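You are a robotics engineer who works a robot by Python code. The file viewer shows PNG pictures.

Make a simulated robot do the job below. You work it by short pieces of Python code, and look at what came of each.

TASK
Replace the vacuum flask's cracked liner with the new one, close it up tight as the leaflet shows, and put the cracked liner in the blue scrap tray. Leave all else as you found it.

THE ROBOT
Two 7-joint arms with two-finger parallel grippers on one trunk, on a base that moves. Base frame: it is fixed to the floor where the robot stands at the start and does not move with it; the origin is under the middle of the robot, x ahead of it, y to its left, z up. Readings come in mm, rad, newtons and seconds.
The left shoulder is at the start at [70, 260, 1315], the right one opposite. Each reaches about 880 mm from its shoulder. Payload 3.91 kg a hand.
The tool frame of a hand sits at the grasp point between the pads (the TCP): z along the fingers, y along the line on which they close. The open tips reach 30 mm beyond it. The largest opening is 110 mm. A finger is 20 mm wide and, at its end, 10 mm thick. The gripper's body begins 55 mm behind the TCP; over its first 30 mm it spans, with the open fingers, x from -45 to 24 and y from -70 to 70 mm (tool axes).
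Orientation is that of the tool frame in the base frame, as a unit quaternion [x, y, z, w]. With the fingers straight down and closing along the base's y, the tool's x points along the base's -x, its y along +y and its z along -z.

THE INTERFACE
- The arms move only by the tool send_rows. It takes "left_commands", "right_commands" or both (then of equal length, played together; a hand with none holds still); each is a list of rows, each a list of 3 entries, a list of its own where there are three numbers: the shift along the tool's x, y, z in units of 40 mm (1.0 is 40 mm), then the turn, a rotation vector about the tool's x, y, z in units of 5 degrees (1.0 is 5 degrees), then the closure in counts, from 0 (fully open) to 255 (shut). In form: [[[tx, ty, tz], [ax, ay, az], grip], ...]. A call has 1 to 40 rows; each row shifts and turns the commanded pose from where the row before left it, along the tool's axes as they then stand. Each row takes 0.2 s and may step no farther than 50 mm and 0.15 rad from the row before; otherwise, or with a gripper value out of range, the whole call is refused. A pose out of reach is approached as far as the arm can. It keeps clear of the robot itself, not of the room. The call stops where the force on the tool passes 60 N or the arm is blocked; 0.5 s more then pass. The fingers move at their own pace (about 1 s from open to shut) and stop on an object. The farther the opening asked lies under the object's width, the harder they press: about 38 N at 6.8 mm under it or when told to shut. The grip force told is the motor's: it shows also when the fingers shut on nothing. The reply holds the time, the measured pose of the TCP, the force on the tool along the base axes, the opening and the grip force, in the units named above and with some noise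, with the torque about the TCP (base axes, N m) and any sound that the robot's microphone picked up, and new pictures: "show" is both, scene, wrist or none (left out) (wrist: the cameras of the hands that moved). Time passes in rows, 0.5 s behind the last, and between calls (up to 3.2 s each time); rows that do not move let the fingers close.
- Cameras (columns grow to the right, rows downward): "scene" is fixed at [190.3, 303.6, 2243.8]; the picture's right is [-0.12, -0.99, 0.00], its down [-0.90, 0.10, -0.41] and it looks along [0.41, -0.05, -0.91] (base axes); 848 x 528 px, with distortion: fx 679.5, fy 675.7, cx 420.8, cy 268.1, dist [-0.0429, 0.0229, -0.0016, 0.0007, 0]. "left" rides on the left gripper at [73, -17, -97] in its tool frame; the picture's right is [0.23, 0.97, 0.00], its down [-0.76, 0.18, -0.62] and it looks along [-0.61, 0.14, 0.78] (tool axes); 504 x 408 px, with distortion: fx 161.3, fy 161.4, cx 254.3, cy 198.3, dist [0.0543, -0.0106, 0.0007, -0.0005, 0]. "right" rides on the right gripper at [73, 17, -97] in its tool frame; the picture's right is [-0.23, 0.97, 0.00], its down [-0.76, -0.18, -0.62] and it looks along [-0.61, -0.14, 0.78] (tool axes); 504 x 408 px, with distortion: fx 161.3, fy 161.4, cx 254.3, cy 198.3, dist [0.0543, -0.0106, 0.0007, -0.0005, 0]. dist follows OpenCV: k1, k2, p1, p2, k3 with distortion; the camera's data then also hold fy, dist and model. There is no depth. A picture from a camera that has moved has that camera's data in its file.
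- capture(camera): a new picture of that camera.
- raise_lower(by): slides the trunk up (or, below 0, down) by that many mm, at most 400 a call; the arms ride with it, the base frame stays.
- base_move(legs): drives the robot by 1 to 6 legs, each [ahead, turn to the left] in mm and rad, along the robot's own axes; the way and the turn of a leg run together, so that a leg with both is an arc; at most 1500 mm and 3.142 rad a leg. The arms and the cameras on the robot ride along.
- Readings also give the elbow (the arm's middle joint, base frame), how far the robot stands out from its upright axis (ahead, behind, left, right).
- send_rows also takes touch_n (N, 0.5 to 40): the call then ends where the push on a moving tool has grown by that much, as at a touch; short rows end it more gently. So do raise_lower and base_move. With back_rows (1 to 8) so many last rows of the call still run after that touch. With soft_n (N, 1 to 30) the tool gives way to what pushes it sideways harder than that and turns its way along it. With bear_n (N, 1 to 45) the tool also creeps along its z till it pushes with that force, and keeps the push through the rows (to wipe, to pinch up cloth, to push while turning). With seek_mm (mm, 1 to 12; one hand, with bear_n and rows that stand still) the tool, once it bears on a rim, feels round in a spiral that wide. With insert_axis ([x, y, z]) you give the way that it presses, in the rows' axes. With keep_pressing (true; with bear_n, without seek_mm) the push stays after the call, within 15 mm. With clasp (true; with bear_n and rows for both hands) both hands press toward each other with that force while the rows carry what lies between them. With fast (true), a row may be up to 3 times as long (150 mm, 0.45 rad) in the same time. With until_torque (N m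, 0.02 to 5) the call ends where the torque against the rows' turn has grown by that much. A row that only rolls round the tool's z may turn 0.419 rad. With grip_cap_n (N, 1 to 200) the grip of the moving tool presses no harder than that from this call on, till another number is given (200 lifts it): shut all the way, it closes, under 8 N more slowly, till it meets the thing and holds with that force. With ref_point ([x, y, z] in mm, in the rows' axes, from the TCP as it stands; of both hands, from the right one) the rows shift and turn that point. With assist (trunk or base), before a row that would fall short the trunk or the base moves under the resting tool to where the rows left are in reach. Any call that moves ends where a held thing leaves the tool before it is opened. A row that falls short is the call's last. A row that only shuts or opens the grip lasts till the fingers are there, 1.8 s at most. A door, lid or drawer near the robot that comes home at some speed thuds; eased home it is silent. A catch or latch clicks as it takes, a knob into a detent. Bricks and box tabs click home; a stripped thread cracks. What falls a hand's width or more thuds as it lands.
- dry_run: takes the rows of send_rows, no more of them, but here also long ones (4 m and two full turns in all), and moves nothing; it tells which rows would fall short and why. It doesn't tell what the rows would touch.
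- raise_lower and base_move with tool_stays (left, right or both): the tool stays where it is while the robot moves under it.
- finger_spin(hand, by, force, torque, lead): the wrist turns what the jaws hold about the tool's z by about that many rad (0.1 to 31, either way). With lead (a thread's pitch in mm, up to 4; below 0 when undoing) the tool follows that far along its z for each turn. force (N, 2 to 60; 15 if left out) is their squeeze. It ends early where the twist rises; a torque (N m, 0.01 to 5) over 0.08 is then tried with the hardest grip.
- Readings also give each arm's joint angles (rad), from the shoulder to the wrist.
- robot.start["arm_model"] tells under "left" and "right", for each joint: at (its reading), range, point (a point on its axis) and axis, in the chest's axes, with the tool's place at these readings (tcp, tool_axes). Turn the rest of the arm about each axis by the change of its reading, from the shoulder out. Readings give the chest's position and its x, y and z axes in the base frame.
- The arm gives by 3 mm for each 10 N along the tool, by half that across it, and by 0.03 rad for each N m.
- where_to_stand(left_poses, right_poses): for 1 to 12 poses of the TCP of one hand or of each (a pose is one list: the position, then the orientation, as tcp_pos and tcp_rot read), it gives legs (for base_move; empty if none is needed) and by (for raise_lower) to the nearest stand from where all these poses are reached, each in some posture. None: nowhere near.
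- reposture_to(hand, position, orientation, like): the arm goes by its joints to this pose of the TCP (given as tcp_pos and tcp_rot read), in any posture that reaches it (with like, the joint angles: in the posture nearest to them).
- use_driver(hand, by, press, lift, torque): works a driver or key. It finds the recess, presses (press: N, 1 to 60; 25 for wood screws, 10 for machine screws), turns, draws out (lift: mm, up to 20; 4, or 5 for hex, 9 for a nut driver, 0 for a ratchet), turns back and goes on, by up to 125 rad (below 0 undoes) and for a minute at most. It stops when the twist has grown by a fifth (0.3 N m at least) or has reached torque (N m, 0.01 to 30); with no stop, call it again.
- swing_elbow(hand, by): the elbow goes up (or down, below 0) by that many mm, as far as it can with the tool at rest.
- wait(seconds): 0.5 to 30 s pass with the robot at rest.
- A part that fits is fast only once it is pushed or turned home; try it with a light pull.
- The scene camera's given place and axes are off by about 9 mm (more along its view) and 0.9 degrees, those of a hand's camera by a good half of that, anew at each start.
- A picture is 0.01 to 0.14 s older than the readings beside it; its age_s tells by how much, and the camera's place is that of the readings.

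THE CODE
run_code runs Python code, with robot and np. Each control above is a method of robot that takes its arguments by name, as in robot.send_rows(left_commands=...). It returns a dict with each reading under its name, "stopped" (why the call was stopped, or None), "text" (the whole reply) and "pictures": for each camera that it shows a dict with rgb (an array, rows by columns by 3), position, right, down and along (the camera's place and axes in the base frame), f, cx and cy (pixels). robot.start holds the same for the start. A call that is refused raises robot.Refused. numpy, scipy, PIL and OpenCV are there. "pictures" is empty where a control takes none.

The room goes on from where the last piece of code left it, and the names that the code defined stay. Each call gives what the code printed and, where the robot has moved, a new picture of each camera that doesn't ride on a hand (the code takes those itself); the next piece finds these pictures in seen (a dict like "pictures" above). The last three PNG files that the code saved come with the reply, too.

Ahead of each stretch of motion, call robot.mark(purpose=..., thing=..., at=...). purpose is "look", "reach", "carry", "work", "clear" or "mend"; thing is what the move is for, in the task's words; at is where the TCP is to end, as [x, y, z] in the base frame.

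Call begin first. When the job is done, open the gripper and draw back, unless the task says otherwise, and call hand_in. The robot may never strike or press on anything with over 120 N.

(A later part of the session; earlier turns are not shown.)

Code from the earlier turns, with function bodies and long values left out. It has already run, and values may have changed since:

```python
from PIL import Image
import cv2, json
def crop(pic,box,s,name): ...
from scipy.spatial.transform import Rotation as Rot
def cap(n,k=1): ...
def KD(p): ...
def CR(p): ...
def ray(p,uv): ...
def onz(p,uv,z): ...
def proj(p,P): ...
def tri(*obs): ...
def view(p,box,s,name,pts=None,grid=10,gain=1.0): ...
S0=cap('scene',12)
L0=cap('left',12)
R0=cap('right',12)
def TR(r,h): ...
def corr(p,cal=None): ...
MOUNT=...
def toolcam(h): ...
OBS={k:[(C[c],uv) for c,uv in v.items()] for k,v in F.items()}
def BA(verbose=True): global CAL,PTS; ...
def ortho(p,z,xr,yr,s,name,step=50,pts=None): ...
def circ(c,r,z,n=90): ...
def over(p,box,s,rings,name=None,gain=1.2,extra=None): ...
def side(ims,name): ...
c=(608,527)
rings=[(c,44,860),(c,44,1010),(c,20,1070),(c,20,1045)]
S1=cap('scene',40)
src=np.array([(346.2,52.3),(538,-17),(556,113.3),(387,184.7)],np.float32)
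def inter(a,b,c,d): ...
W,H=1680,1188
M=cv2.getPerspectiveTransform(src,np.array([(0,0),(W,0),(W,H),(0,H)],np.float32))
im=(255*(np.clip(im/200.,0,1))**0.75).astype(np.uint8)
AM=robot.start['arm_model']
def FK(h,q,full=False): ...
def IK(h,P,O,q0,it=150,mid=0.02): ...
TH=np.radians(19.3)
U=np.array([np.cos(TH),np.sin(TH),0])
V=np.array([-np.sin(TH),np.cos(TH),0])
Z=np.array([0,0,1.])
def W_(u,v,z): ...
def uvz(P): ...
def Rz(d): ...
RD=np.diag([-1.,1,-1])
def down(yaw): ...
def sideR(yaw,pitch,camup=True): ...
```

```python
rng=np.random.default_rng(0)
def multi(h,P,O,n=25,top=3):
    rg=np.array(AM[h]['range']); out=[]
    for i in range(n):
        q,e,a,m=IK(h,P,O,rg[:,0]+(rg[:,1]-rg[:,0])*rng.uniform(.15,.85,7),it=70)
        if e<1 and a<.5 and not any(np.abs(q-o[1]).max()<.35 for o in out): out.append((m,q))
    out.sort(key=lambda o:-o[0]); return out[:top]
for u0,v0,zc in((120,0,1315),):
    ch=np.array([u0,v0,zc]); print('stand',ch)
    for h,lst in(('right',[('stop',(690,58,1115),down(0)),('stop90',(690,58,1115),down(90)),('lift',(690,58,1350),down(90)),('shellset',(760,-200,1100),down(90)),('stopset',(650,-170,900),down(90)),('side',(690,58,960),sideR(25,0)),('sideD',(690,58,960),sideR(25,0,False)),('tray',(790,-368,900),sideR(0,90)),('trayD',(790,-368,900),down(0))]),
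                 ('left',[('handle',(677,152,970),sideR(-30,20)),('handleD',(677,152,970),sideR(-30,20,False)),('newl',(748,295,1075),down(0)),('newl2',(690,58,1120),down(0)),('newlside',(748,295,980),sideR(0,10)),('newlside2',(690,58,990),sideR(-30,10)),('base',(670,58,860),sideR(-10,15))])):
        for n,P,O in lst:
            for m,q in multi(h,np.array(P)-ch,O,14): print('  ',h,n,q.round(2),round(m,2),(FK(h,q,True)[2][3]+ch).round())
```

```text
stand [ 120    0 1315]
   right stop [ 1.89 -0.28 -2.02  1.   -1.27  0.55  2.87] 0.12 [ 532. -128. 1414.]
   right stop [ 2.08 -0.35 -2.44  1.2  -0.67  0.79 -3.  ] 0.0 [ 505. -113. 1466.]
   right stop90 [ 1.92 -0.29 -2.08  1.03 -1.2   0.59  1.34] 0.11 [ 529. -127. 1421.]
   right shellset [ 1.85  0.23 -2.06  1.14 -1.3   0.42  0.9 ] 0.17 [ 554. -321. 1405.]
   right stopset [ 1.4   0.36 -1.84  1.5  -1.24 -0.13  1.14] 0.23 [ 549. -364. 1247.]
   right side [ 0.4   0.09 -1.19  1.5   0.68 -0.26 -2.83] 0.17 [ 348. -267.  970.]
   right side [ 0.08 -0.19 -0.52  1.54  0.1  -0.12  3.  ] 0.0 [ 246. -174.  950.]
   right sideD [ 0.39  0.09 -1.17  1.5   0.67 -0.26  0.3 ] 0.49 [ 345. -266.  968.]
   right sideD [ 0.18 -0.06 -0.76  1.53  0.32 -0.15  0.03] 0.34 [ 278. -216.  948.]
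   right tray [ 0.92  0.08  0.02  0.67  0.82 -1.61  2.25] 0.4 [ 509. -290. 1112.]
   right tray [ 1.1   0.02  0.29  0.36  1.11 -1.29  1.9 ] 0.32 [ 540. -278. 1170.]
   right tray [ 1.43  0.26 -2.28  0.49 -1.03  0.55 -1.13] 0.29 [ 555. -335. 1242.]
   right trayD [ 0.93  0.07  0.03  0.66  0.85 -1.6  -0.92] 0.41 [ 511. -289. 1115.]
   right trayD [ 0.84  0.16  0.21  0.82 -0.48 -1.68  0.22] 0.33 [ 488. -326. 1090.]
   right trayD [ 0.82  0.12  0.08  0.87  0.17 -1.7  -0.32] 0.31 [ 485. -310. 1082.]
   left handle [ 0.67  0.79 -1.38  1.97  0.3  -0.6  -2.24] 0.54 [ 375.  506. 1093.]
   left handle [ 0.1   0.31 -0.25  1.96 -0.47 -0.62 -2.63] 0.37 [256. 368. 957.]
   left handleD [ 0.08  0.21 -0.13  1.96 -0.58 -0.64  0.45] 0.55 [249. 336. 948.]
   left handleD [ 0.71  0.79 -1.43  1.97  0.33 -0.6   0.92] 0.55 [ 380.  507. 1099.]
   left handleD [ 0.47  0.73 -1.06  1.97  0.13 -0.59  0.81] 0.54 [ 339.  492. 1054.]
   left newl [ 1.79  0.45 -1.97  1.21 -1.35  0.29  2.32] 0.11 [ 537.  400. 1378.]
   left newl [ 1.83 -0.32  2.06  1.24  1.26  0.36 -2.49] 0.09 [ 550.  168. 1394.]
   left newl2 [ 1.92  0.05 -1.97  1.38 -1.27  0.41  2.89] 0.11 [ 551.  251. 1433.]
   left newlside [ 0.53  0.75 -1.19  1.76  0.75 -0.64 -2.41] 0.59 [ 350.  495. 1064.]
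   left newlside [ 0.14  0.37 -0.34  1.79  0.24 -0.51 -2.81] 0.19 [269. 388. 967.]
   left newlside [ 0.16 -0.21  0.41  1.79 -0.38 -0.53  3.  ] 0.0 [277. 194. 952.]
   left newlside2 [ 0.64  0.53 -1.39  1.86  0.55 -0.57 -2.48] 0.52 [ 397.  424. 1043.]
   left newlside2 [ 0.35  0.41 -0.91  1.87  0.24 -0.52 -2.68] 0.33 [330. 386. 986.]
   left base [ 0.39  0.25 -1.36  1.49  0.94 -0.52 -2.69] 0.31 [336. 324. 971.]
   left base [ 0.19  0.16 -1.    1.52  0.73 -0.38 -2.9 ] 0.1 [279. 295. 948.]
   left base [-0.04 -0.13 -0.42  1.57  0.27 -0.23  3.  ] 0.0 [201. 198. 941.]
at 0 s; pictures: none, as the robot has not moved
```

```python
MD={}
for h in AM:
    a=np.array(AM[h]['axis']); a/=np.linalg.norm(a,axis=1)[:,None]
    K=np.array([[[0,-x[2],x[1]],[x[2],0,-x[0]],[-x[1],x[0],0]] for x in a])
    MD[h]=dict(a=a,K=K,K2=K@K,p=np.array(AM[h]['point']),at=np.array(AM[h]['at']),tcp=np.array(AM[h]['tcp']),O=np.array(AM[h]['tool_axes']).T,rg=np.array(AM[h]['range']))
def FKB(h,Q):
    m=MD[h]; n=len(Q); Rm=np.tile(np.eye(3),(n,1,1)); t=np.zeros((n,3)); pts=np.zeros((n,7,3)); ax=np.zeros((n,7,3)); d=Q-m['at']
    for i in range(7):
        pts[:,i]=Rm@m['p'][i]+t; ax[:,i]=Rm@m['a'][i]
        Ri=np.eye(3)+np.sin(d[:,i])[:,None,None]*m['K'][i]+(1-np.cos(d[:,i]))[:,None,None]*m['K2'][i]
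        t=t+np.einsum('nij,nj->ni',Rm,m['p'][i]-Ri@m['p'][i]); Rm=Rm@Ri
    return Rm@m['tcp']+t,Rm@m['O'],pts,ax
def IKB(h,P,O,Q,it=120,mid=.1,free7=False):
    rg=MD[h]['rg'].copy(); Q=np.array(Q,float); c=rg.mean(1); w=(rg[:,1]-rg[:,0])/2
    if free7: rg[6]=[-99,99]
    for k in range(it):
        p,o,pts,ax=FKB(h,Q)
        e=np.c_[(P-p)/300,Rot.from_matrix(O@o.transpose(0,2,1)).as_rotvec()]
        J=np.concatenate([np.cross(ax,p[:,None]-pts)/300,ax],2).transpose(0,2,1)
        Ji=J.transpose(0,2,1)@np.linalg.inv(J@J.transpose(0,2,1)+1e-3*np.eye(6))
        g=-((Q-c)/w)**7*mid*(k<it-15); 
        if free7: g[:,6]=0
        dq=np.einsum('nij,nj->ni',Ji,e)+np.einsum('nij,nj->ni',np.eye(7)-Ji@J,g)
        Q=np.clip(Q+dq*np.minimum(1,.4/(np.abs(dq).max(1)+1e-9))[:,None],rg[:,0],rg[:,1])
    if free7: Q[:,6]=(Q[:,6]+np.pi)%(2*np.pi)-np.pi
    p,o,pts,ax=FKB(h,Q)
    mg=np.minimum(Q-rg[:,0],rg[:,1]-Q).min(1)
    return Q,np.linalg.norm(P-p,axis=1),np.degrees(Rot.from_matrix(O@o.transpose(0,2,1)).magnitude()),mg,pts
def multi(h,P,O,n=80,top=3,free7=True):
    rg=MD[h]['rg']; Q,e,a,m,pts=IKB(h,P,O,rg[:,0]+(rg[:,1]-rg[:,0])*rng.uniform(.1,.9,(n,7)),free7=free7); out=[]
    for i in np.argsort(-m):
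        if e[i]<1 and a[i]<.5 and not any(np.abs(Q[i]-o[1])[:6].max()<.7 for o in out): out.append((m[i],Q[i],pts[i,3]))
    return out[:top]
for u0,v0,zc in((120,0,1425),(170,0,1425)):
    ch=np.array([u0,v0,zc]); print('stand',ch)
    for h,lst in(('right',[('stop',(690,58,1115),down(0)),('lift',(690,58,1350),down(0)),('shellup',(760,-200,1350),down(0)),('shellset',(760,-200,1100),down(0)),('stopset',(650,-170,900),down(0)),('side',(690,58,960),sideR(25,0)),('tray',(790,-368,900),sideR(0,90))]),
                 ('left',[('handle',(677,152,970),sideR(-30,20)),('newl',(748,295,1075),down(0)),('newl2',(690,58,1120),down(0)),('lift',(690,58,1350),down(0)),('newlside',(748,295,980),sideR(0,10)),('newlside2',(690,58,990),sideR(-30,10)),('base',(670,58,860),sideR(-10,15))])):
        for n,P,O in lst:
            for m,q,el in multi(h,np.array(P)-ch,O): print('  ',h,n,q.round(2),round(m,2),(el+ch).round())
```

```text
stand [ 120    0 1425]
   right stop [ 1.66 -0.3  -2.04  0.92 -1.22  0.36  2.83] 0.11 [ 544. -124. 1442.]
   right lift [ 2.2  -0.35 -2.25  0.98 -1.12  0.98  2.92] 0.05 [ 482. -109. 1614.]
   right shellup [ 2.15  0.12 -2.32  1.06 -1.29  0.82  2.41] 0.18 [ 518. -282. 1615.]
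   right shellup [ 2.16 -0.3   2.41  1.04  1.33  0.8  -2.17] 0.1 [ 508. -169. 1611.]
   right shellset [ 1.64  0.23 -2.03  1.06 -1.21  0.27  2.44] 0.26 [ 565. -319. 1436.]
   right stopset [ 1.18  0.29 -1.83  1.2  -1.09 -0.22  2.48] 0.37 [ 531. -338. 1277.]
   right stopset [ 0.43 -0.07 -0.43  1.22  1.03 -1.7  -0.61] 0.3 [ 373. -220. 1095.]
   right stopset [ 0.34 -0.07 -0.19  1.36  0.01 -1.7   0.19] 0.3 [ 345. -230. 1080.]
   right side [ 0.5   0.01 -1.55  0.96  0.91 -0.1  -2.39] 0.41 [ 371. -231. 1093.]
   right side [ 0.23 -0.09 -0.84  1.09  0.41  0.2  -2.94] 0.32 [ 295. -205. 1064.]
   left handle [ 0.68  0.67 -1.66  1.63  0.55 -0.38 -2.2 ] 0.88 [ 387.  471. 1178.]
   left handle [ 0.28  0.57 -0.93  1.66  0.15 -0.3  -2.52] 0.86 [ 299.  443. 1111.]
   left handle [ 0.03  0.21 -0.22  1.65 -0.38 -0.33 -2.91] 0.61 [ 230.  331. 1054.]
   left newl [ 1.59  0.43 -1.99  1.12 -1.2   0.19  2.29] 0.27 [ 545.  392. 1418.]
   left newl [ 1.62 -0.29  2.08  1.14  1.14  0.24 -2.46] 0.11 [ 560.  176. 1428.]
   left newl2 [ 1.71  0.04 -2.02  1.33 -1.17  0.24  2.88] 0.29 [ 567.  246. 1466.]
   left lift [ 2.21 -0.01 -2.13  1.33 -1.19  0.75  2.87] 0.28 [ 502.  229. 1638.]
   left newlside [ 0.23  0.47 -0.74  1.43  0.52 -0.24 -2.56] 0.87 [ 293.  412. 1093.]
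   left newlside [ 0.57  0.63 -1.47  1.38  0.88 -0.46 -2.18] 0.58 [ 367.  457. 1154.]
   left newlside [ 0.08  0.09 -0.02  1.46 -0.01 -0.15 -3.05] 0.49 [ 252.  295. 1052.]
   left newlside2 [ 0.54  0.43 -1.45  1.52  0.62 -0.29 -2.42] 0.84 [ 376.  391. 1122.]
   left newlside2 [ 0.19  0.26 -0.74  1.55  0.13 -0.17 -2.82] 0.66 [ 281.  336. 1065.]
   left base [ 0.43  0.11 -1.6   0.91  0.95 -0.36 -2.23] 0.51 [ 348.  270. 1080.]
   left base [ 0.18  0.02 -0.89  1.03  0.62  0.   -2.75] 0.42 [ 276.  242. 1056.]
stand [ 170    0 1425]
   right stop [ 1.69 -0.22 -1.98  1.25 -1.19  0.25  3.06] 0.18 [ 602. -151. 1457.]
   right lift [ 2.24 -0.24 -2.05  1.27 -1.15  0.81  3.09] 0.17 [ 532. -145. 1638.]
   right shellup [ 2.22  0.26 -2.2   1.4  -1.25  0.69  2.62] 0.22 [ 547. -332. 1636.]
   right shellset [ 1.67  0.34 -2.01  1.39 -1.18  0.16  2.63] 0.28 [ 606. -360. 1448.]
   right stopset [ 1.16  0.35 -1.85  1.43 -1.1  -0.32  2.63] 0.36 [ 572. -364. 1273.]
   right stopset [ 0.21 -0.05 -0.21  1.55 -0.01 -1.76  0.22] 0.24 [ 347. -237. 1062.]
   right stopset [ 0.27  0.02 -0.48  1.5   0.73 -1.78 -0.26] 0.22 [ 367. -255. 1067.]
   right side [ 0.4   0.05 -1.52  1.13  0.96 -0.1  -2.54] 0.45 [ 388. -249. 1076.]
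   right side [ 0.09 -0.07 -0.82  1.25  0.39  0.18 -3.04] 0.34 [ 296. -213. 1052.]
   right tray [ 0.75  0.26 -0.    0.62 -0.83 -1.31 -2.51] 0.59 [ 513. -359. 1180.]
   right tray [ 0.64  0.11  0.15  0.85  0.08 -1.5   2.88] 0.51 [ 490. -306. 1143.]
   right tray [ 0.78  0.01  0.27  0.63  0.82 -1.32  2.14] 0.41 [ 528. -273. 1178.]
   left handle [ 0.6   0.71 -1.67  1.76  0.66 -0.41 -2.33] 0.75 [ 409.  483. 1169.]
   left handle [ 0.15  0.6  -0.91  1.79  0.21 -0.33 -2.6 ] 0.73 [ 307.  453. 1105.]
   left handle [-0.11  0.21 -0.19  1.78 -0.37 -0.35 -2.94] 0.61 [ 229.  332. 1053.]
   left newl [ 1.61  0.55 -1.98  1.43 -1.19  0.09  2.46] 0.28 [ 577.  433. 1426.]
   left newl [ 1.69 -0.37  2.16  1.46  1.04  0.17 -2.67] 0.03 [ 601.  146. 1453.]
   left newl2 [ 1.75  0.08 -2.02  1.59 -1.13  0.17  3.07] 0.34 [ 616.  263. 1479.]
   left lift [ 2.28  0.06 -2.08  1.59 -1.1   0.7   3.09] 0.37 [ 538.  256. 1661.]
   left newlside [ 0.1   0.5  -0.71  1.58  0.57 -0.25 -2.63] 0.89 [ 298.  423. 1088.]
   left newlside [ 0.45  0.67 -1.41  1.53  0.97 -0.45 -2.33] 0.49 [ 380.  472. 1143.]
   left newlside [-0.05  0.05  0.06  1.61 -0.07 -0.16 -3.09] 0.45 [ 252.  280. 1046.]
   left newlside2 [ 0.37  0.45 -1.32  1.66  0.61 -0.28 -2.61] 0.85 [ 375.  399. 1099.]
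   left newlside2 [-0.01  0.19 -0.56  1.69  0.02 -0.19 -2.99] 0.59 [ 264.  313. 1050.]
   left base [ 0.19  0.12 -1.24  1.12  0.88 -0.15 -2.59] 0.52 [ 323.  276. 1055.]
   left base [-0.06 -0.08 -0.53  1.22  0.37  0.11 -3.1 ] 0.32 [ 245.  215. 1048.]
at 0 s; pictures: none, as the robot has not moved
```

```python
S=corr(S0);Rc=corr(R0);Lc=corr(L0)
print('cabinet floor corner',onz(S,(727,393),0).round(),onz(Rc,(157,128),0).round(), onz(S,(838,520),0).round(), onz(Rc,(33,0),0).round(),onz(S,(765,373),0).round())
print('robot base front',onz(S,(545,513),280).round(),onz(Rc,(222,49),100).round())
for n,uv in dict(lf_bl=(387,184.7),lf_br=(556,113.3),lf_tl=(346.2,52.3)).items():
    print(n,[uvz(onz(S,uv,z)) for z in(950,1000,1100,1200,1300)])
for n,uv in dict(of_br=(236,253),of_tr=(172,129)).items():
    print(n,[uvz(onz(S,uv,z)) for z in(950,1000,1100,1200,1300)])
def stand(L,hd):
    a=np.radians(hd); r=L/a; return np.array([r*np.sin(a),r*(1-np.cos(a)),0])
for L,hd in((190,28),):
    ch=stand(L,hd)+[0,0,1420]; print(ch,uvz(ch))
    for h,lst in(('right',[('stop',(690,58,1115),down(0)),('lift',(690,58,1350),down(0)),('shellup',(760,-200,1350),down(0)),('shellset',(760,-200,1100),down(0)),('stopset',(650,-170,900),down(0)),('side',(690,58,960),sideR(25,0)),('tray',(790,-368,900),sideR(0,90))]),
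                 ('left',[('handle',(677,152,970),sideR(-45,15)),('newl',(748,295,1075),down(0)),('newl2',(690,58,1120),down(0)),('newlside',(748,295,980),sideR(0,10)),('newlside2',(690,58,990),sideR(-30,10)),('base',(670,58,860),sideR(-10,15))])):
        for n,P,O in lst:
            for m,q,el in multi(h,Rz(-hd)@(W_(*P)-ch),Rz(19.3-hd)@O): print('  ',h,n,q.round(2),round(m,2),uvz(Rz(hd)@el+ch))
```

```text
cabinet floor corner [ 581. -758.    0.] [ 577. -749.    0.] [ 144. -989.    0.] [-136. -991.   -0.] [ 632. -907.    0.]
robot base front [267. -34. 280.] [272. -72. 100.]
lf_bl [array([998.7, -33.2, 950. ]), array([ 970.8,  -23.2, 1000. ]), array([ 915. ,   -3.1, 1100. ]), array([ 859.2,   17. , 1200. ]), array([ 803.4,   37.1, 1300. ])]
lf_br [array([1000.8, -462.2,  950. ]), array([ 972.8, -435.5, 1000. ]), array([ 916.9, -382.1, 1100. ]), array([ 861. , -328.8, 1200. ]), array([ 805. , -275.4, 1300. ])]
lf_tl [array([1378.8,  -99.7,  950. ]), array([1336.2,  -87.1, 1000. ]), array([1250.9,  -61.9, 1100. ]), array([1165.7,  -36.6, 1200. ]), array([1080.4,  -11.4, 1300. ])]
of_br [array([987.8, 321.2, 950. ]), array([ 960.3,  317.5, 1000. ]), array([ 905.4,  310.1, 1100. ]), array([ 850.5,  302.7, 1200. ]), array([ 795.5,  295.3, 1300. ])]
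of_tr [array([1351.2,  348. ,  950. ]), array([1309.7,  343.3, 1000. ]), array([1226.6,  333.8, 1100. ]), array([1143.4,  324.3, 1200. ]), array([1060.3,  314.8, 1300. ])]
[ 182.52715851   45.5091319  1420.        ] [ 187.3  -17.4 1420. ]
   right stop [ 1.73 -0.05 -1.99  1.5  -1.15  0.19 -3.  ] 0.31 [ 657.8 -160.7 1468.1]
   right lift [ 2.28 -0.06 -2.03  1.51 -1.11  0.74 -2.98] 0.34 [ 579.5 -169.5 1653.8]
   right shellup [ 2.31  0.48 -2.19  1.68 -1.27  0.61  2.81] 0.19 [ 584.2 -373.9 1641.2]
   right shellset [ 1.7   0.57 -2.02  1.68 -1.19  0.07  2.82] 0.28 [ 652.2 -391.2 1451.4]
   right stopset [ 1.14  0.53 -1.85  1.66 -1.1  -0.41  2.81] 0.37 [ 624.8 -380.  1269.9]
   right stopset [ 0.07  0.   -0.13  1.74  0.04 -1.82  0.24] 0.19 [ 353.3 -251.8 1044.9]
   right side [ 0.24  0.11 -1.29  1.31  0.95 -0.04 -2.74] 0.52 [ 394.4 -262.7 1053.3]
   right side [-0.07 -0.1  -0.58  1.4   0.3   0.2   3.08] 0.3 [ 288.1 -210.4 1044.2]
   right tray [ 1.15  0.71 -1.75  1.03 -1.02 -0.05 -1.08] 0.44 [ 604.9 -442.  1289.5]
   right tray [ 0.51  0.24  0.45  1.02 -1.03 -1.6  -2.46] 0.41 [ 511.4 -336.9 1116. ]
   right tray [ 0.54  0.13  0.17  1.04  1.   -1.6   2.08] 0.4 [ 519.9 -286.2 1114.3]
   left handle [ 0.7   0.67 -1.66  1.61  0.37  0.   -2.27] 0.9 [ 383.   488.7 1176.1]
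   left handle [ 0.22  0.51 -0.72  1.62 -0.32  0.01 -2.67] 0.9 [ 286.5  428.7 1092.5]
   left newl [ 1.62  0.37 -2.    1.31 -1.18  0.15  2.38] 0.28 [ 560.   412.5 1424. ]
   left newl2 [ 1.74 -0.06 -1.99  1.5  -1.15  0.2   2.98] 0.31 [ 592.9  257.3 1472. ]
   left newlside [ 0.26  0.5  -0.93  1.53  0.57 -0.27 -2.56] 0.9 [ 299.   422.8 1092.3]
   left newlside [ 0.02  0.1  -0.13  1.56 -0.04 -0.17 -3.04] 0.5 [ 251.4  288.7 1044.1]
   left newlside2 [ 0.54  0.41 -1.57  1.62  0.64 -0.3  -2.5 ] 0.81 [ 381.4  397.5 1111.4]
   left newlside2 [ 0.11  0.23 -0.78  1.65  0.06 -0.2  -2.9 ] 0.63 [ 270.6  324.  1051.7]
   left base [ 0.34  0.11 -1.57  1.08  0.94 -0.28 -2.43] 0.51 [ 339.3  279.9 1062. ]
   left base [ 0.01 -0.02 -0.78  1.19  0.44  0.06 -3.  ] 0.38 [ 249.1  223.8 1042.8]
at 0 s; pictures: none, as the robot has not moved
```

```python
from scipy.spatial.transform import Slerp
from scipy.ndimage import gaussian_filter1d
LAST=dict(robot.start)
def show(r,hs=('left','right')):
    global LAST
    LAST=r
    print('t',r['time'],'stopped:',r['stopped'])
    for h in hs:
        P,O=TR(r,h)
        print(' ',h,'uvz',uvz(P),'z',(Rz(-19.3)@O[:,2]).round(3),'x',(Rz(-19.3)@O[:,0]).round(3),'F',r[h+'_force'],'M',r[h+'_moment'],'w',r[h+'_grip_width'],'gf',r[h+'_grip_force'],'q',np.round(r[h+'_joint angles'],2))
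    known=('time','left_','right_','trunk travel','robot x','stands out','chest ')
    for l in r['text'].split('\n'):
        if l.strip() and not l.startswith(known): print('  >',l)
    return r
T19=Rz(19.3)
def pose(h,k=6):
    p=cap(h,k); M=MOUNT[h][1].T; u,s,vt=np.linalg.svd(M); O=CR(p)@(u@vt).T
    return p['position']-O@MOUNT[h][0],O
print([ (pose(h,20)[0].round(2),Rot.from_matrix(pose(h,20)[1]).as_quat().round(4)) for h in('left','right')])
robot.mark(purpose='reach',thing='vacuum flask',at=[548,320,1383])
r=show(robot.raise_lower(by=105))
r=show(robot.base_move(legs=[[190,np.radians(28)]]))
print(r['text'])
print({k:v for k,v in r['pictures']['scene'].items() if k!='rgb'})
```

```text
[(array([ 398.7 ,  515.87, 1224.2 ]), array([-0.e+00,  1.e+00, -2.e-04,  0.e+00])), (array([ 452.51,   68.94, 1277.83]), array([1.1e-03, 1.0e+00, 1.0e-04, 2.0e-04]))]
t 1.9 stopped: None
  left uvz [ 547.3  354.7 1327.3] z [-0.002  0.001 -1.   ] x [-0.944  0.331  0.002] F [0.2, 0.1, 0.5] M [0.0, 0.02, -0.02] w 110.3 gf 0.0 q [-0.26  2.21  0.22  1.95 -1.23  0.53  2.2 ]
  right uvz [ 449.   -81.4 1381.7] z [-0.003 -0.001 -1.   ] x [-0.944  0.331  0.002] F [0.1, 0.7, -0.3] M [-0.03, 0.03, -0.01] w 109.7 gf 0.1 q [ 2.34 -0.19 -1.88  1.47 -1.17  0.8  -3.01]
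t 3.9 stopped: None
  left uvz [ 505.1  547.4 1330.3] z [ 0.002  0.002 -1.   ] x [-0.989 -0.145 -0.002] F [-0.5, -0.4, 0.2] M [0.04, 0.01, 0.01] w 110.3 gf 0.0 q [-0.26  2.22  0.22  1.95 -1.23  0.53  2.2 ]
  right uvz [ 623.9  114.5 1383.9] z [ 0.  0. -1.] x [-0.989 -0.145  0.   ] F [0.7, 0.1, -0.1] M [0.02, -0.03, 0.01] w 109.7 gf 0.0 q [ 2.34 -0.19 -1.88  1.47 -1.17  0.79 -3.  ]
time: 3.9
left_tcp_pos: [295.8, 683.6, 1330.3]
left_tcp_rot: [-0.239, 0.971, 0.001, 0.001]
left_force: [-0.5, -0.4, 0.2]
left_moment: [0.04, 0.01, 0.01]
left_grip_width: 110.3
left_grip_force: 0.0
left_joint angles: [-0.26, 2.215, 0.22, 1.948, -1.225, 0.534, 2.201]
left_elbow: [67.4, 615.3, 1637.8]
right_tcp_pos: [551.0, 314.3, 1383.9]
right_tcp_rot: [-0.239, 0.971, 0.0, 0.0]
right_force: [0.7, 0.1, -0.1]
right_moment: [0.02, -0.03, 0.01]
right_grip_width: 109.7
right_grip_force: 0.0
right_joint angles: [2.34, -0.188, -1.88, 1.473, -1.169, 0.794, -3.005]
right_elbow: [560.7, 58.9, 1667.8]
trunk travel left (down, up): [-930.0, 10.0]
robot x, y, heading: [185.5, 47.5, 0.479]
stands out: [496.0, 284.0, 639.0, 329.0]
chest position: [183.9, 41.9, 1419.6]
chest axes: [[0.8852, 0.4652, 0.002], [-0.4652, 0.8852, 0.0015], [-0.001, -0.0023, 1.0]]
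{'position': array([ 190.3,  303.6, 2243.8]), 'right': array([-0.1152, -0.9933,  0.    ]), 'down': array([-0.9038,  0.1048, -0.415 ]), 'along': array([ 0.4122, -0.0478, -0.9098]), 'f': 679.5, 'cx': 420.8, 'cy': 268.1, 'fy': 675.7, 'dist': array([-0.0429,  0.0229, -0.0016,  0.0007,  0.    ]), 'model': 'radial', 'age_s': 0.106}
at 4 s; pictures: scene
```

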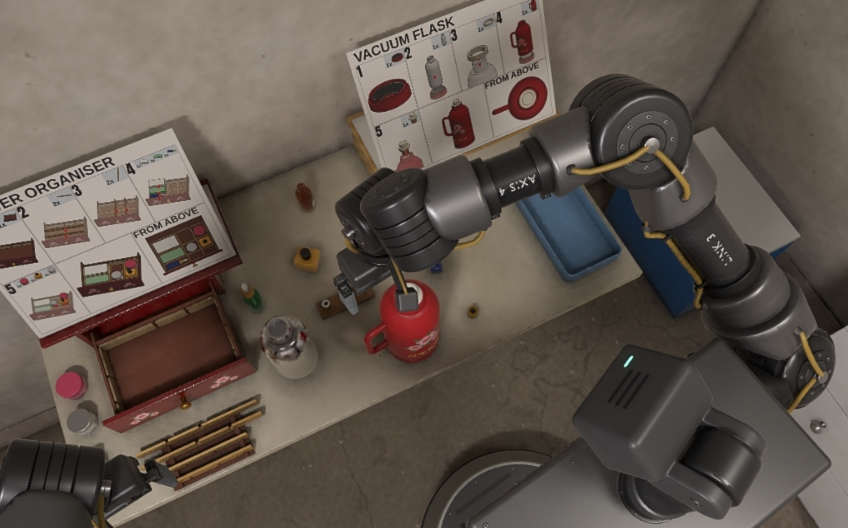

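```python
_cap=cap
def cap(n,k=1):
    p=_cap(n,k); p['cam']=n; return p
L1=cap('left',12);R1=cap('right',12);S2=cap('scene',8)
view(R1,(130,90,390,240),6,'a.png');view(L1,(40,90,330,240),5.5,'b.png')
def chest():
    return np.array(LAST['chest position']),np.array(LAST['chest axes']).T
def tochest(P,O):
    c,A=chest(); return A.T@(P-c),A.T@O
def jpath(h,q0,q1,n=11):
    c,A=chest(); Q=np.linspace(q0,q1,n); p,o,pts,ax=FKB(h,Q)
    for i in range(n): print(uvz(A@p[i]+c),(T19.T@A@o[i][:,2]).round(2),'el',uvz(A@pts[i,3]+c),'wr',uvz(A@pts[i,4]+c))
Oh=T19@sideR(-45,15); Ph=W_(677,152,972); Ppre=Ph-Oh[:,2]*130+Z*30
sol=multi('left',*tochest(Ppre,Oh)); print(sol)
jpath('left',np.array(LAST['left_joint angles']),sol[0][1])
```

```text
[(np.float64(0.555090896406849), array([-0.15387913,  0.46471389,  0.02558003,  1.9581791 , -0.90239251,
       -0.03854527, -2.67093685]), array([  48.7257251 ,  430.14260447, -338.4204512 ])), (np.float64(0.5303359853048424), array([ 0.65010457,  1.05259543, -1.6637967 ,  1.98293401,  0.39031922,
        0.0324315 , -2.33189004]), array([ 197.23959587,  573.18124968, -172.05490578])), (np.float64(0.5261337968312734), array([ 0.03154426,  0.9017199 , -0.67814693,  1.9871362 , -0.18979169,
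        0.0443741 , -2.48728727]), array([ 101.89817949,  544.54433923, -248.83097071]))]
[ 506.1  546.7 1330.2] [ 0.  0. -1.] el [ 262.4  553.8 1638.1] wr [ 486.8  511.3 1586.9]
[ 503.7  549.3 1285.3] [ 0.08 -0.12 -0.99] el [ 241.4  587.4 1584.7] wr [ 468.7  549.2 1544.3]
[ 503.3  543.2 1239.8] [ 0.15 -0.24 -0.96] el [ 221.7  610.7 1525.6] wr [ 451.4  577.5 1495.1]
[ 505.2  528.4 1195.5] [ 0.23 -0.35 -0.91] el [ 204.1  623.  1462.7] wr [ 435.5  595.3 1441.2]
[ 509.7  505.3 1153.9] [ 0.3  -0.44 -0.84] el [ 189.2  623.8 1398. ] wr [ 421.8  602.  1384.5]
[ 516.9  474.5 1116.5] [ 0.38 -0.52 -0.76] el [ 177.5  613.3 1333.5] wr [ 410.9  597.4 1327.1]
[ 526.7  436.8 1084.7] [ 0.45 -0.59 -0.67] el [ 169.3  591.7 1271.2] wr [ 403.1  581.8 1271.2]
[ 539.1  393.3 1059.8] [ 0.52 -0.64 -0.57] el [ 164.8  559.6 1213.2] wr [ 398.7  555.6 1219. ]
[ 553.7  345.2 1042.8] [ 0.58 -0.67 -0.47] el [ 164.   518.1 1161.2] wr [ 397.8  519.8 1172.2]
[ 570.2  293.9 1034.6] [ 0.63 -0.68 -0.36] el [ 166.9  468.4 1117. ] wr [ 400.3  475.8 1132.9]
[ 588.2  240.8 1035.6] [ 0.68 -0.68 -0.26] el [ 173.2  412.  1081.9] wr [ 406.   425.1 1102.3]
at 4 s; pictures: a.png, b.png
```

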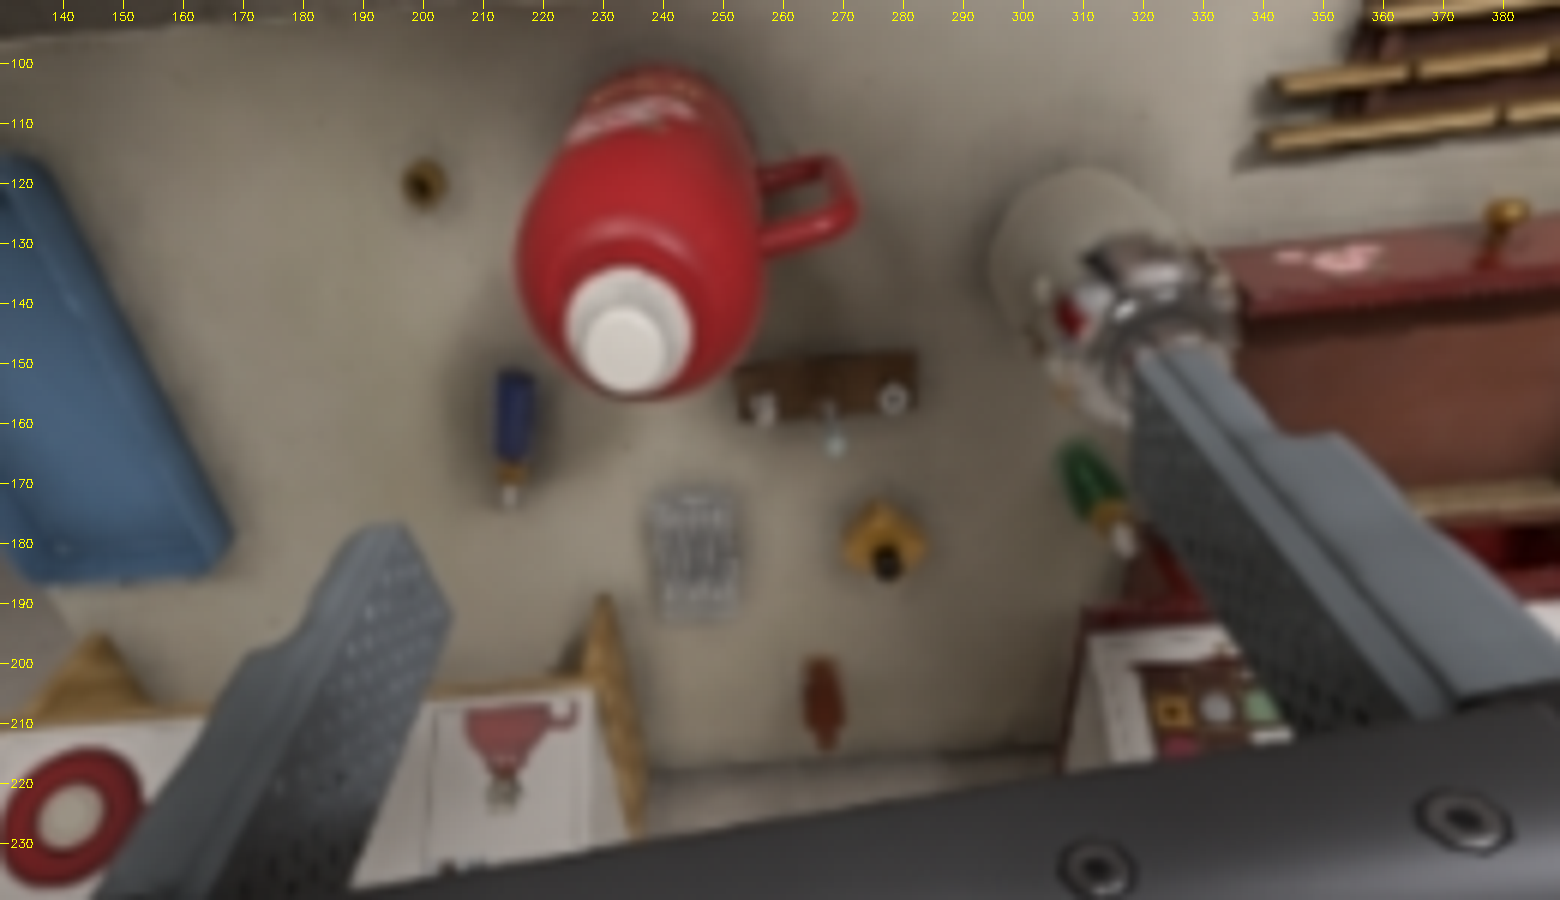

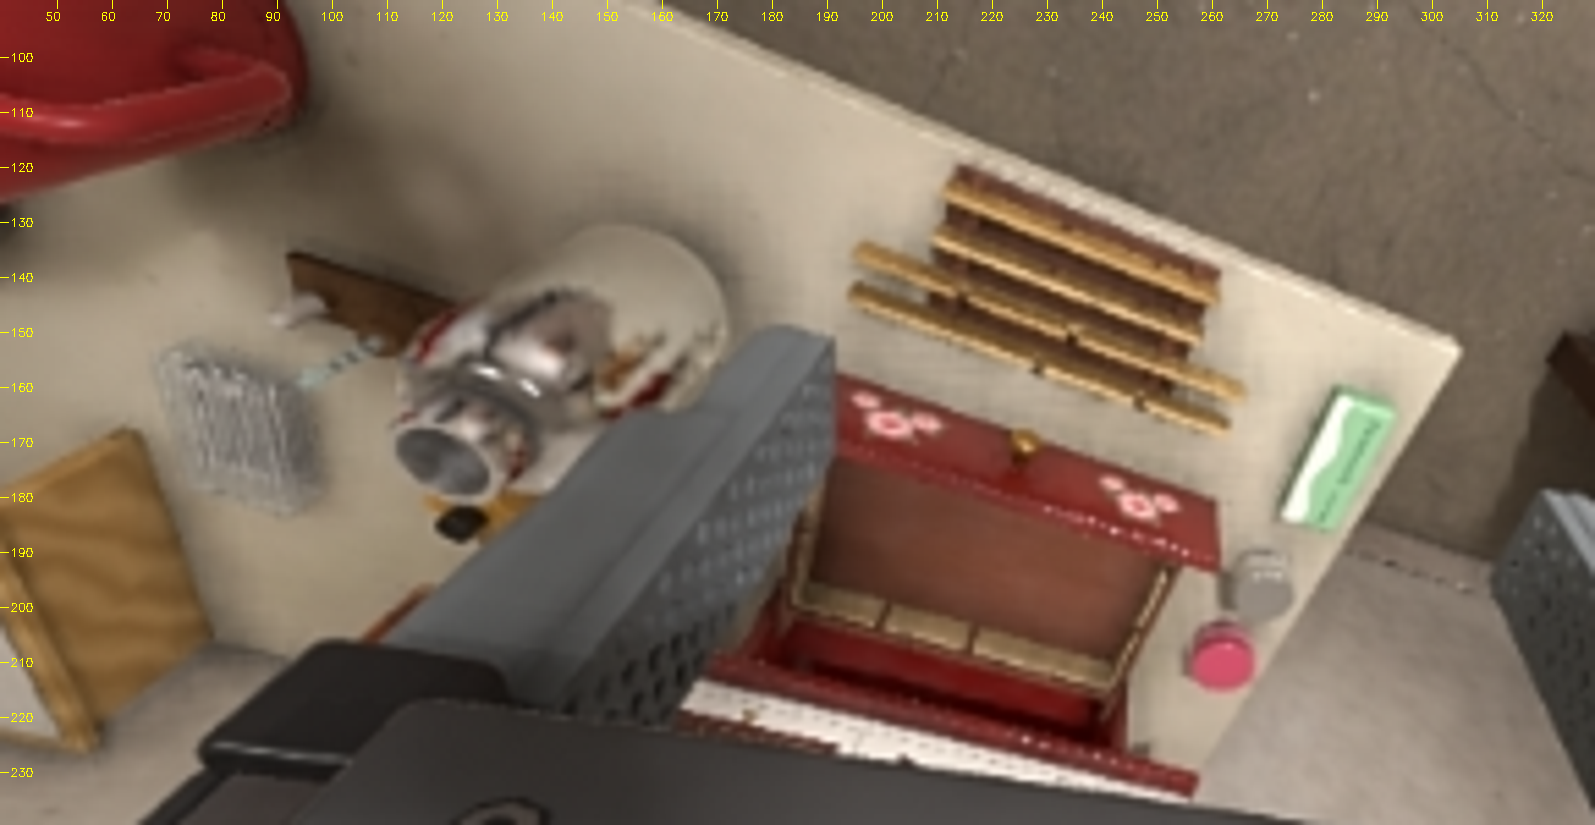

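```python
def add(p,d):
    for k,uv in d.items(): OBS.setdefault(k,[]).append((p,uv))
add(R1,dict(gold=(200,120.5),whitenut=(278.4,156),greentip=(316.8,180),yellowcap=(277.3,183.7),dropper=(268.7,163.7),bluetip=(214.4,172.3),woodc1=(282.3,148.2),knob=(380.5,124.8),dflower2=(353,132.7),stopknob=(234,147.8),leg1=(230.2,188.5),lfbl=(228.2,204.2)))
add(S0,dict(stopknob=(407.8,291.2),leg1=(389.5,208),lfbl=(387,184.7)))
add(L1,dict(linermouth=(120.5,173.2),dropper=(95.7,159),woodc2=(92,135.7),knob=(225.8,169.7),dflower=(246.3,181.2),dflower2=(201.5,166.7),pink=(262,210),dcorner=(261.5,193),dcorner2=(261,180.7),slat1=(263,167.3),slat2=(265.8,160.7),slatnotch=(246.7,163.2),rack=(261.3,138.7),soap=(281.5,186.3),yellowcap=(122.5,185),leg1=(63.5,167.7)))
BA()
Oh=T19@sideR(-45,15); Ph=W_(677,152,972); Ppre=Ph-Oh[:,2]*130+Z*10
sol=multi('left',*tochest(Ppre,Oh),top=5)
ql=min(sol,key=lambda s:abs(s[1][2]+0.8))[1]; print(ql)
robot.mark(purpose='reach',thing="vacuum flask's handle",at=Ppre.round().tolist())
r=show(robot.reposture_to(hand='left',position=Ppre.tolist(),orientation=Rot.from_matrix(Oh).as_quat().tolist(),like=ql.tolist()))
L2=cap('left',12); view(L2,(60,0,440,250),4,'a.png',grid=20)
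```

```text
scene [-1.16 -0.44  0.16  0.85  0.92  3.93] [0.25 0.22 0.19 4.38 4.6  4.73]
left [ 0.21  0.49  0.05 -3.03 -0.31  4.96] [0.23 0.22 0.15 0.74 0.76 0.98]
right [-0.45  0.31  0.15 -3.02  1.46 -3.78] [0.26 0.23 0.16 0.78 0.85 0.98]
gold [671.7 146.7 859.8] [3.2 2.2 4.4] [0.1, 0.5, 0.6, 0.4]
whitenut [718.5 458.3 879.4] [3.5 2.1 4.5] [0.2, 0.3, 0.8, 0.3]
greentip [740.6 611.5 967.2] [3.5 2.5 3.5] [0.2, 0.3, 0.2, 1.2]
linermouth [ 608.2  527.5 1069.6] [2.4 1.5 2.7] [0.1, 0.2, 0.1]
yellowcap [835.9 494.6 896.8] [4.1 2.5 3.8] [0.2, 0.5, 1.1, 0.6, 0.1]
dropper [734.2 418.1 936.5] [3.6 2.  4. ] [0.2, 0.5, 0.3, 1.2]
bluetip [872.1 217.1 857.3] [5.8 2.5 7.8] [0.2, 0.2, 0.4]
woodc1 [696.2 469.9 845.4] [4.2 2.2 7.5] [0.1, 0.1, 0.2]
woodc2 [733.7 354.6 852.4] [4.2 2.2 5.1] [0.3, 0.2, 0.8]
flower [585.2 258.5 971.8] [2.2 1.6 2.7] [0.5, 0.9, 0.5]
flower2 [577.  281.8 951. ] [2.2 1.5 2.8] [0.3, 0.5, 0.2]
pink [ 602.1 1002.5  872.1] [3.9 4.9 6.2] [0.2, 0.4, 0.2]
knob [526.3 749.8 894.1] [2.9 3.1 5.3] [0.2, 0.2, 0.4, 0.3]
dflower [512.4 833.  902.7] [3.4 4.2 6.9] [0.5, 0.4, 0.4]
dcorner [500.  897.6 935.1] [2.9 4.  5.1] [0.2, 0.3, 0.5]
dcorner2 [492.3 892.1 860.6] [3.3 4.6 7. ] [0.3, 0.1, 0.6]
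slat1 [440.  855.1 870.3] [2.9 4.2 6.7] [0.1, 0.2, 0.3]
slat2 [414.4 845.5 872.7] [2.7 4.1 6.7] [0.1, 0.7, 0.8]
slatnotch [463.9 794.9 871.9] [3.1 4.  7.6] [0.3, 0.1, 0.8]
soap [448.  967.9 879.2] [2.9 4.4 5.4] [0.1, 0.2, 0.3]
rack [368.7 784.6 847.5] [2.4 4.1 8.1] [0.3, 0.1, 0.4]
traycorner [ 762.1 -188.9  892.1] [ 7.2  6.1 12. ] [0.2, 0.5]
traycorner2 [715.1 -66.4 901.2] [ 6.9  4.6 12.7] [0.1, 0.2]
dflower2 [587.8 685.1 860.4] [4.1 6.5 8.1] [1.0, 1.9, 6.1, 2.5]
stopknob [ 650.   283.6 1070.7] [ 40.5   2.2 100.3] [0.1, 0.0]
leg1 [951.  299.  844.6] [6.1 2.8 6. ] [0.4, 0.4, 0.3]
lfbl [943.1 300.2 966. ] [10.8  2.5 15.4] [0.3, 0.1]
[0.4, 0.3, 0.8, 1.1, 0.4, 0.8, 0.5, 0.4, 0.5, 0.1]
[ 0.11758696  0.93184807 -0.86695977  1.92855423 -0.05605813  0.08705851
 -2.48412742]
t 9.2 stopped: None
  left uvz [ 587.9  240.7 1014.8] z [ 0.68  -0.686 -0.259] x [ 0.181 -0.186  0.966] F [0.5, 1.3, -0.8] M [-0.02, -0.02, -0.01] w 110.3 gf 0.0 q [ 0.11  0.93 -0.86  1.94 -0.06  0.08 -2.49]
  right uvz [ 624.8  118.1 1383.6] z [-0.002 -0.002 -1.   ] x [-0.989 -0.145  0.002] F [-0.9, -0.6, 0.4] M [0.01, 0.0, 0.0] w 109.7 gf 0.1 q [ 2.34 -0.19 -1.88  1.47 -1.17  0.8  -3.  ]
at 9 s; pictures: scene, a.png
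```

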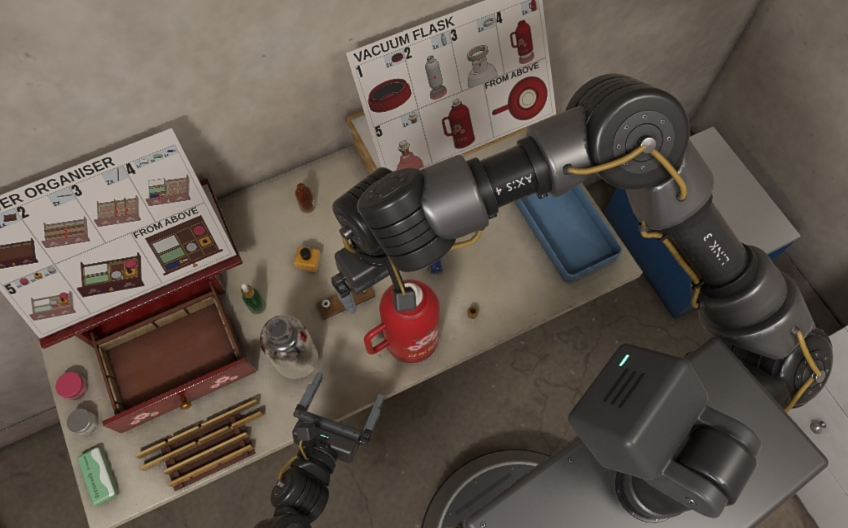

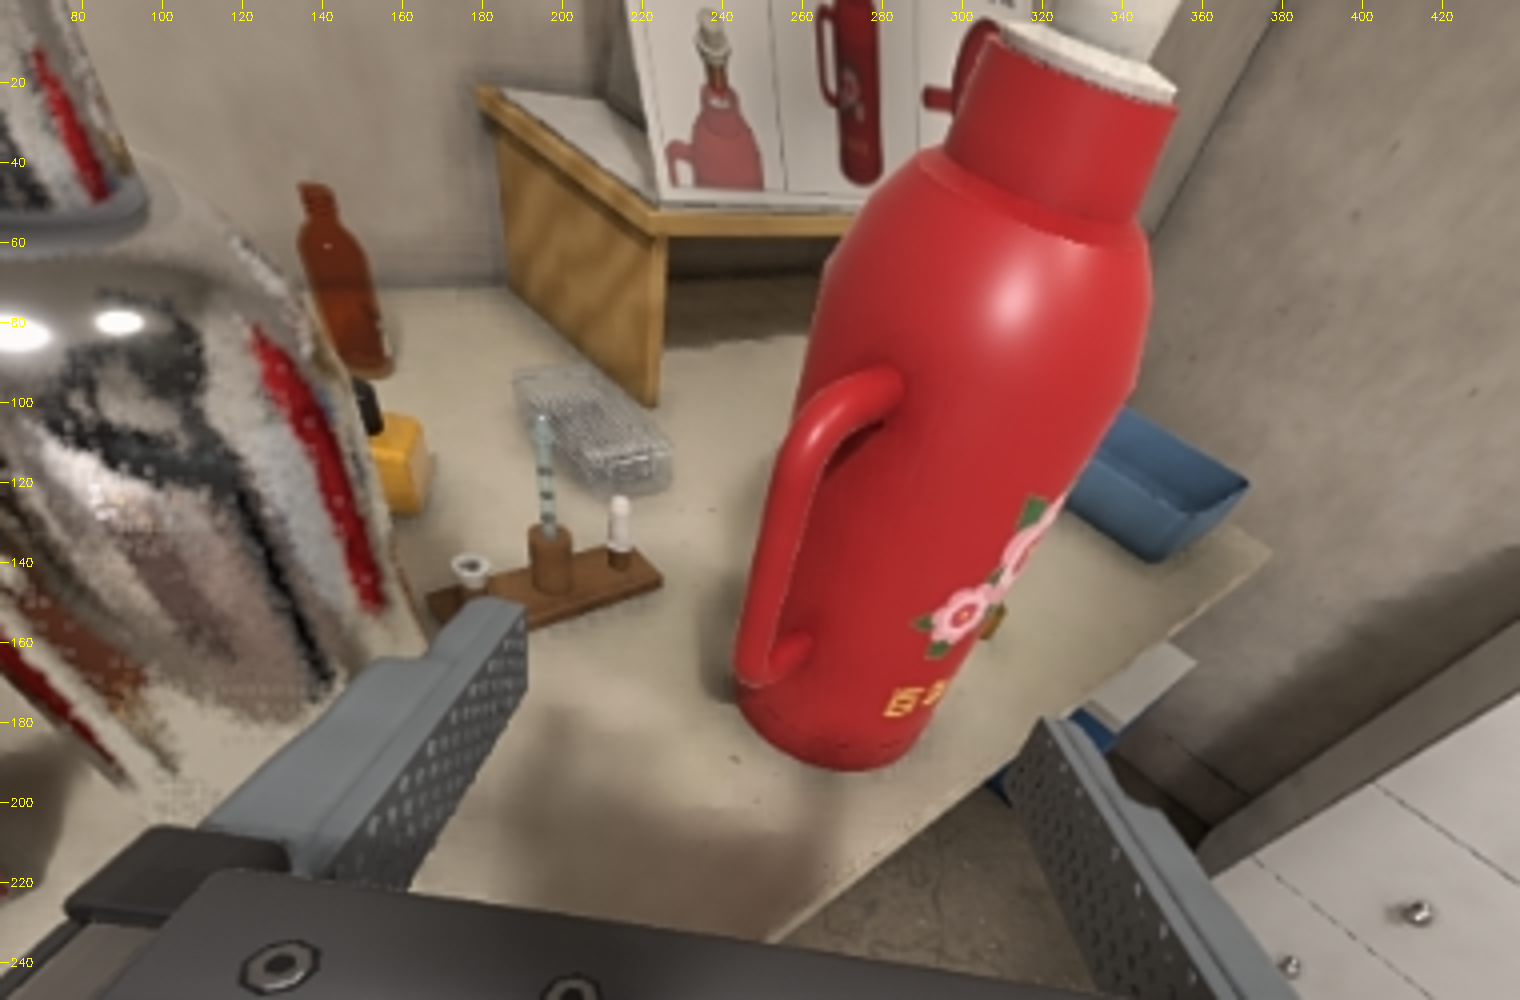

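```python
OBS['dflower2']=[o for o in OBS['dflower2'] if o[0] is not R0]
del OBS['stopknob']
add(L2,dict(whitenut=(177,141),dropper=(195,104.7),woodc2=(225,144.2),leg1=(223,101),lfbl=(222.3,50.5),traycorner=(371.5,120.5),tabcorner=(377.3,137.3),speck=(243.3,189.2),brown=(138.3,46)))
add(S0,dict(tabcorner=(642,271.5),speck=(379.5,355.3),brown=(300.5,185.3)))
add(R0,dict(speck=(354.5,129))); add(R1,dict(brown=(267.3,213)))
BA()
side([view(L2,(250,0,370,120),8,None,gain=1.2),view(L2,(230,120,320,205),8,None,gain=1.4)],'a.png')
```

```text
scene [-0.83 -0.42  0.29  0.94  6.23  1.16] [0.21 0.17 0.16 3.96 4.41 4.26]
left [-0.17  0.22  0.05 -2.17 -0.9   4.39] [0.15 0.1  0.14 0.52 0.65 0.92]
right [-0.82  0.21  0.19 -2.71  0.55 -4.27] [0.17 0.18 0.15 0.72 0.7  1.  ]
gold [673.3 145.8 863.3] [2.6 2.  4.2] [0.1, 0.5, 0.8, 0.9]
whitenut [721.7 457.7 881.3] [2.9 1.1 3.1] [0.1, 0.2, 1.0, 0.1, 0.4]
greentip [744.  611.1 967.8] [3.1 1.8 3.3] [0.3, 0.2, 0.1, 1.0]
linermouth [ 609.9  527.  1071.5] [2.3 1.  2.7] [0.1, 0.3, 0.2]
yellowcap [839.1 493.4 899.3] [3.5 1.4 3.5] [0.3, 0.2, 1.0, 0.5, 0.3]
dropper [734.1 417.4 944.9] [3.  1.1 3.3] [0.4, 1.2, 0.6, 1.3, 1.0]
bluetip [875.8 215.9 858.3] [5.3 2.  7.7] [0.1, 0.2, 0.4]
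woodc1 [698.6 469.  848.8] [3.9 1.5 7.3] [0.1, 0.1, 0.3]
woodc2 [736.1 353.8 855.9] [3.4 1.5 3.7] [0.4, 0.4, 0.9, 0.2]
flower [586.7 257.3 973.7] [1.8 1.3 2.6] [0.8, 0.8, 0.7]
flower2 [578.7 280.7 952.7] [1.8 1.3 2.7] [0.5, 0.4, 0.3]
pink [ 606.8 1003.2  872.1] [3.4 4.4 6.2] [0.1, 0.5, 0.3]
knob [529.8 750.  894.4] [2.5 2.6 5.2] [0.2, 0.2, 0.4, 0.5]
dflower [516.4 833.7 901.9] [3.  3.7 6.9] [0.4, 0.5, 0.5]
dcorner [503.9 898.5 934.4] [2.6 3.6 5.1] [0.2, 0.2, 0.5]
dcorner2 [496.7 893.3 859. ] [2.9 4.2 7. ] [0.3, 0.1, 0.8]
slat1 [444.2 856.3 868.4] [2.4 3.8 6.7] [0.1, 0.1, 0.2]
slat2 [418.4 846.7 870.7] [2.3 3.7 6.6] [0.1, 0.5, 0.5]
slatnotch [467.8 795.8 870.2] [2.8 3.6 7.5] [0.3, 0.2, 1.0]
soap [452.3 969.4 877.4] [2.4 4.  5.4] [0.1, 0.3, 0.6]
rack [372.6 786.  844.7] [2.  3.9 8.2] [0.2, 0.2, 0.5]
traycorner [ 765.  -192.1  890.5] [3.1 4.  3.8] [0.1, 0.7, 0.7]
traycorner2 [716.6 -67.5 903.8] [ 6.4  4.4 12.3] [0.1, 0.2]
dflower2 [573.3 674.5 899.7] [3.3 2.5 5. ] [0.3, 0.6, 0.9]
leg1 [953.2 297.1 848.8] [4.8 2.1 3.8] [0.3, 0.7, 0.1, 1.0]
lfbl [944.9 300.8 971.1] [4.1 2.6 2.7] [0.3, 1.1, 1.7]
tabcorner [ 727.4 -247.8  842.2] [3.  4.5 4. ] [0.1, 0.1]
speck [603.1 354.  845.7] [2.2 1.3 3.4] [0.2, 0.4, 0.4]
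brown [983.6 489.1 941.9] [4.4 1.4 2.6] [0.1, 0.2, 0.6]
[0.5, 0.2, 1.0, 1.0, 0.4, 0.8, 0.6, 0.5, 0.8, 0.6]
at 9 s; pictures: a.png
```

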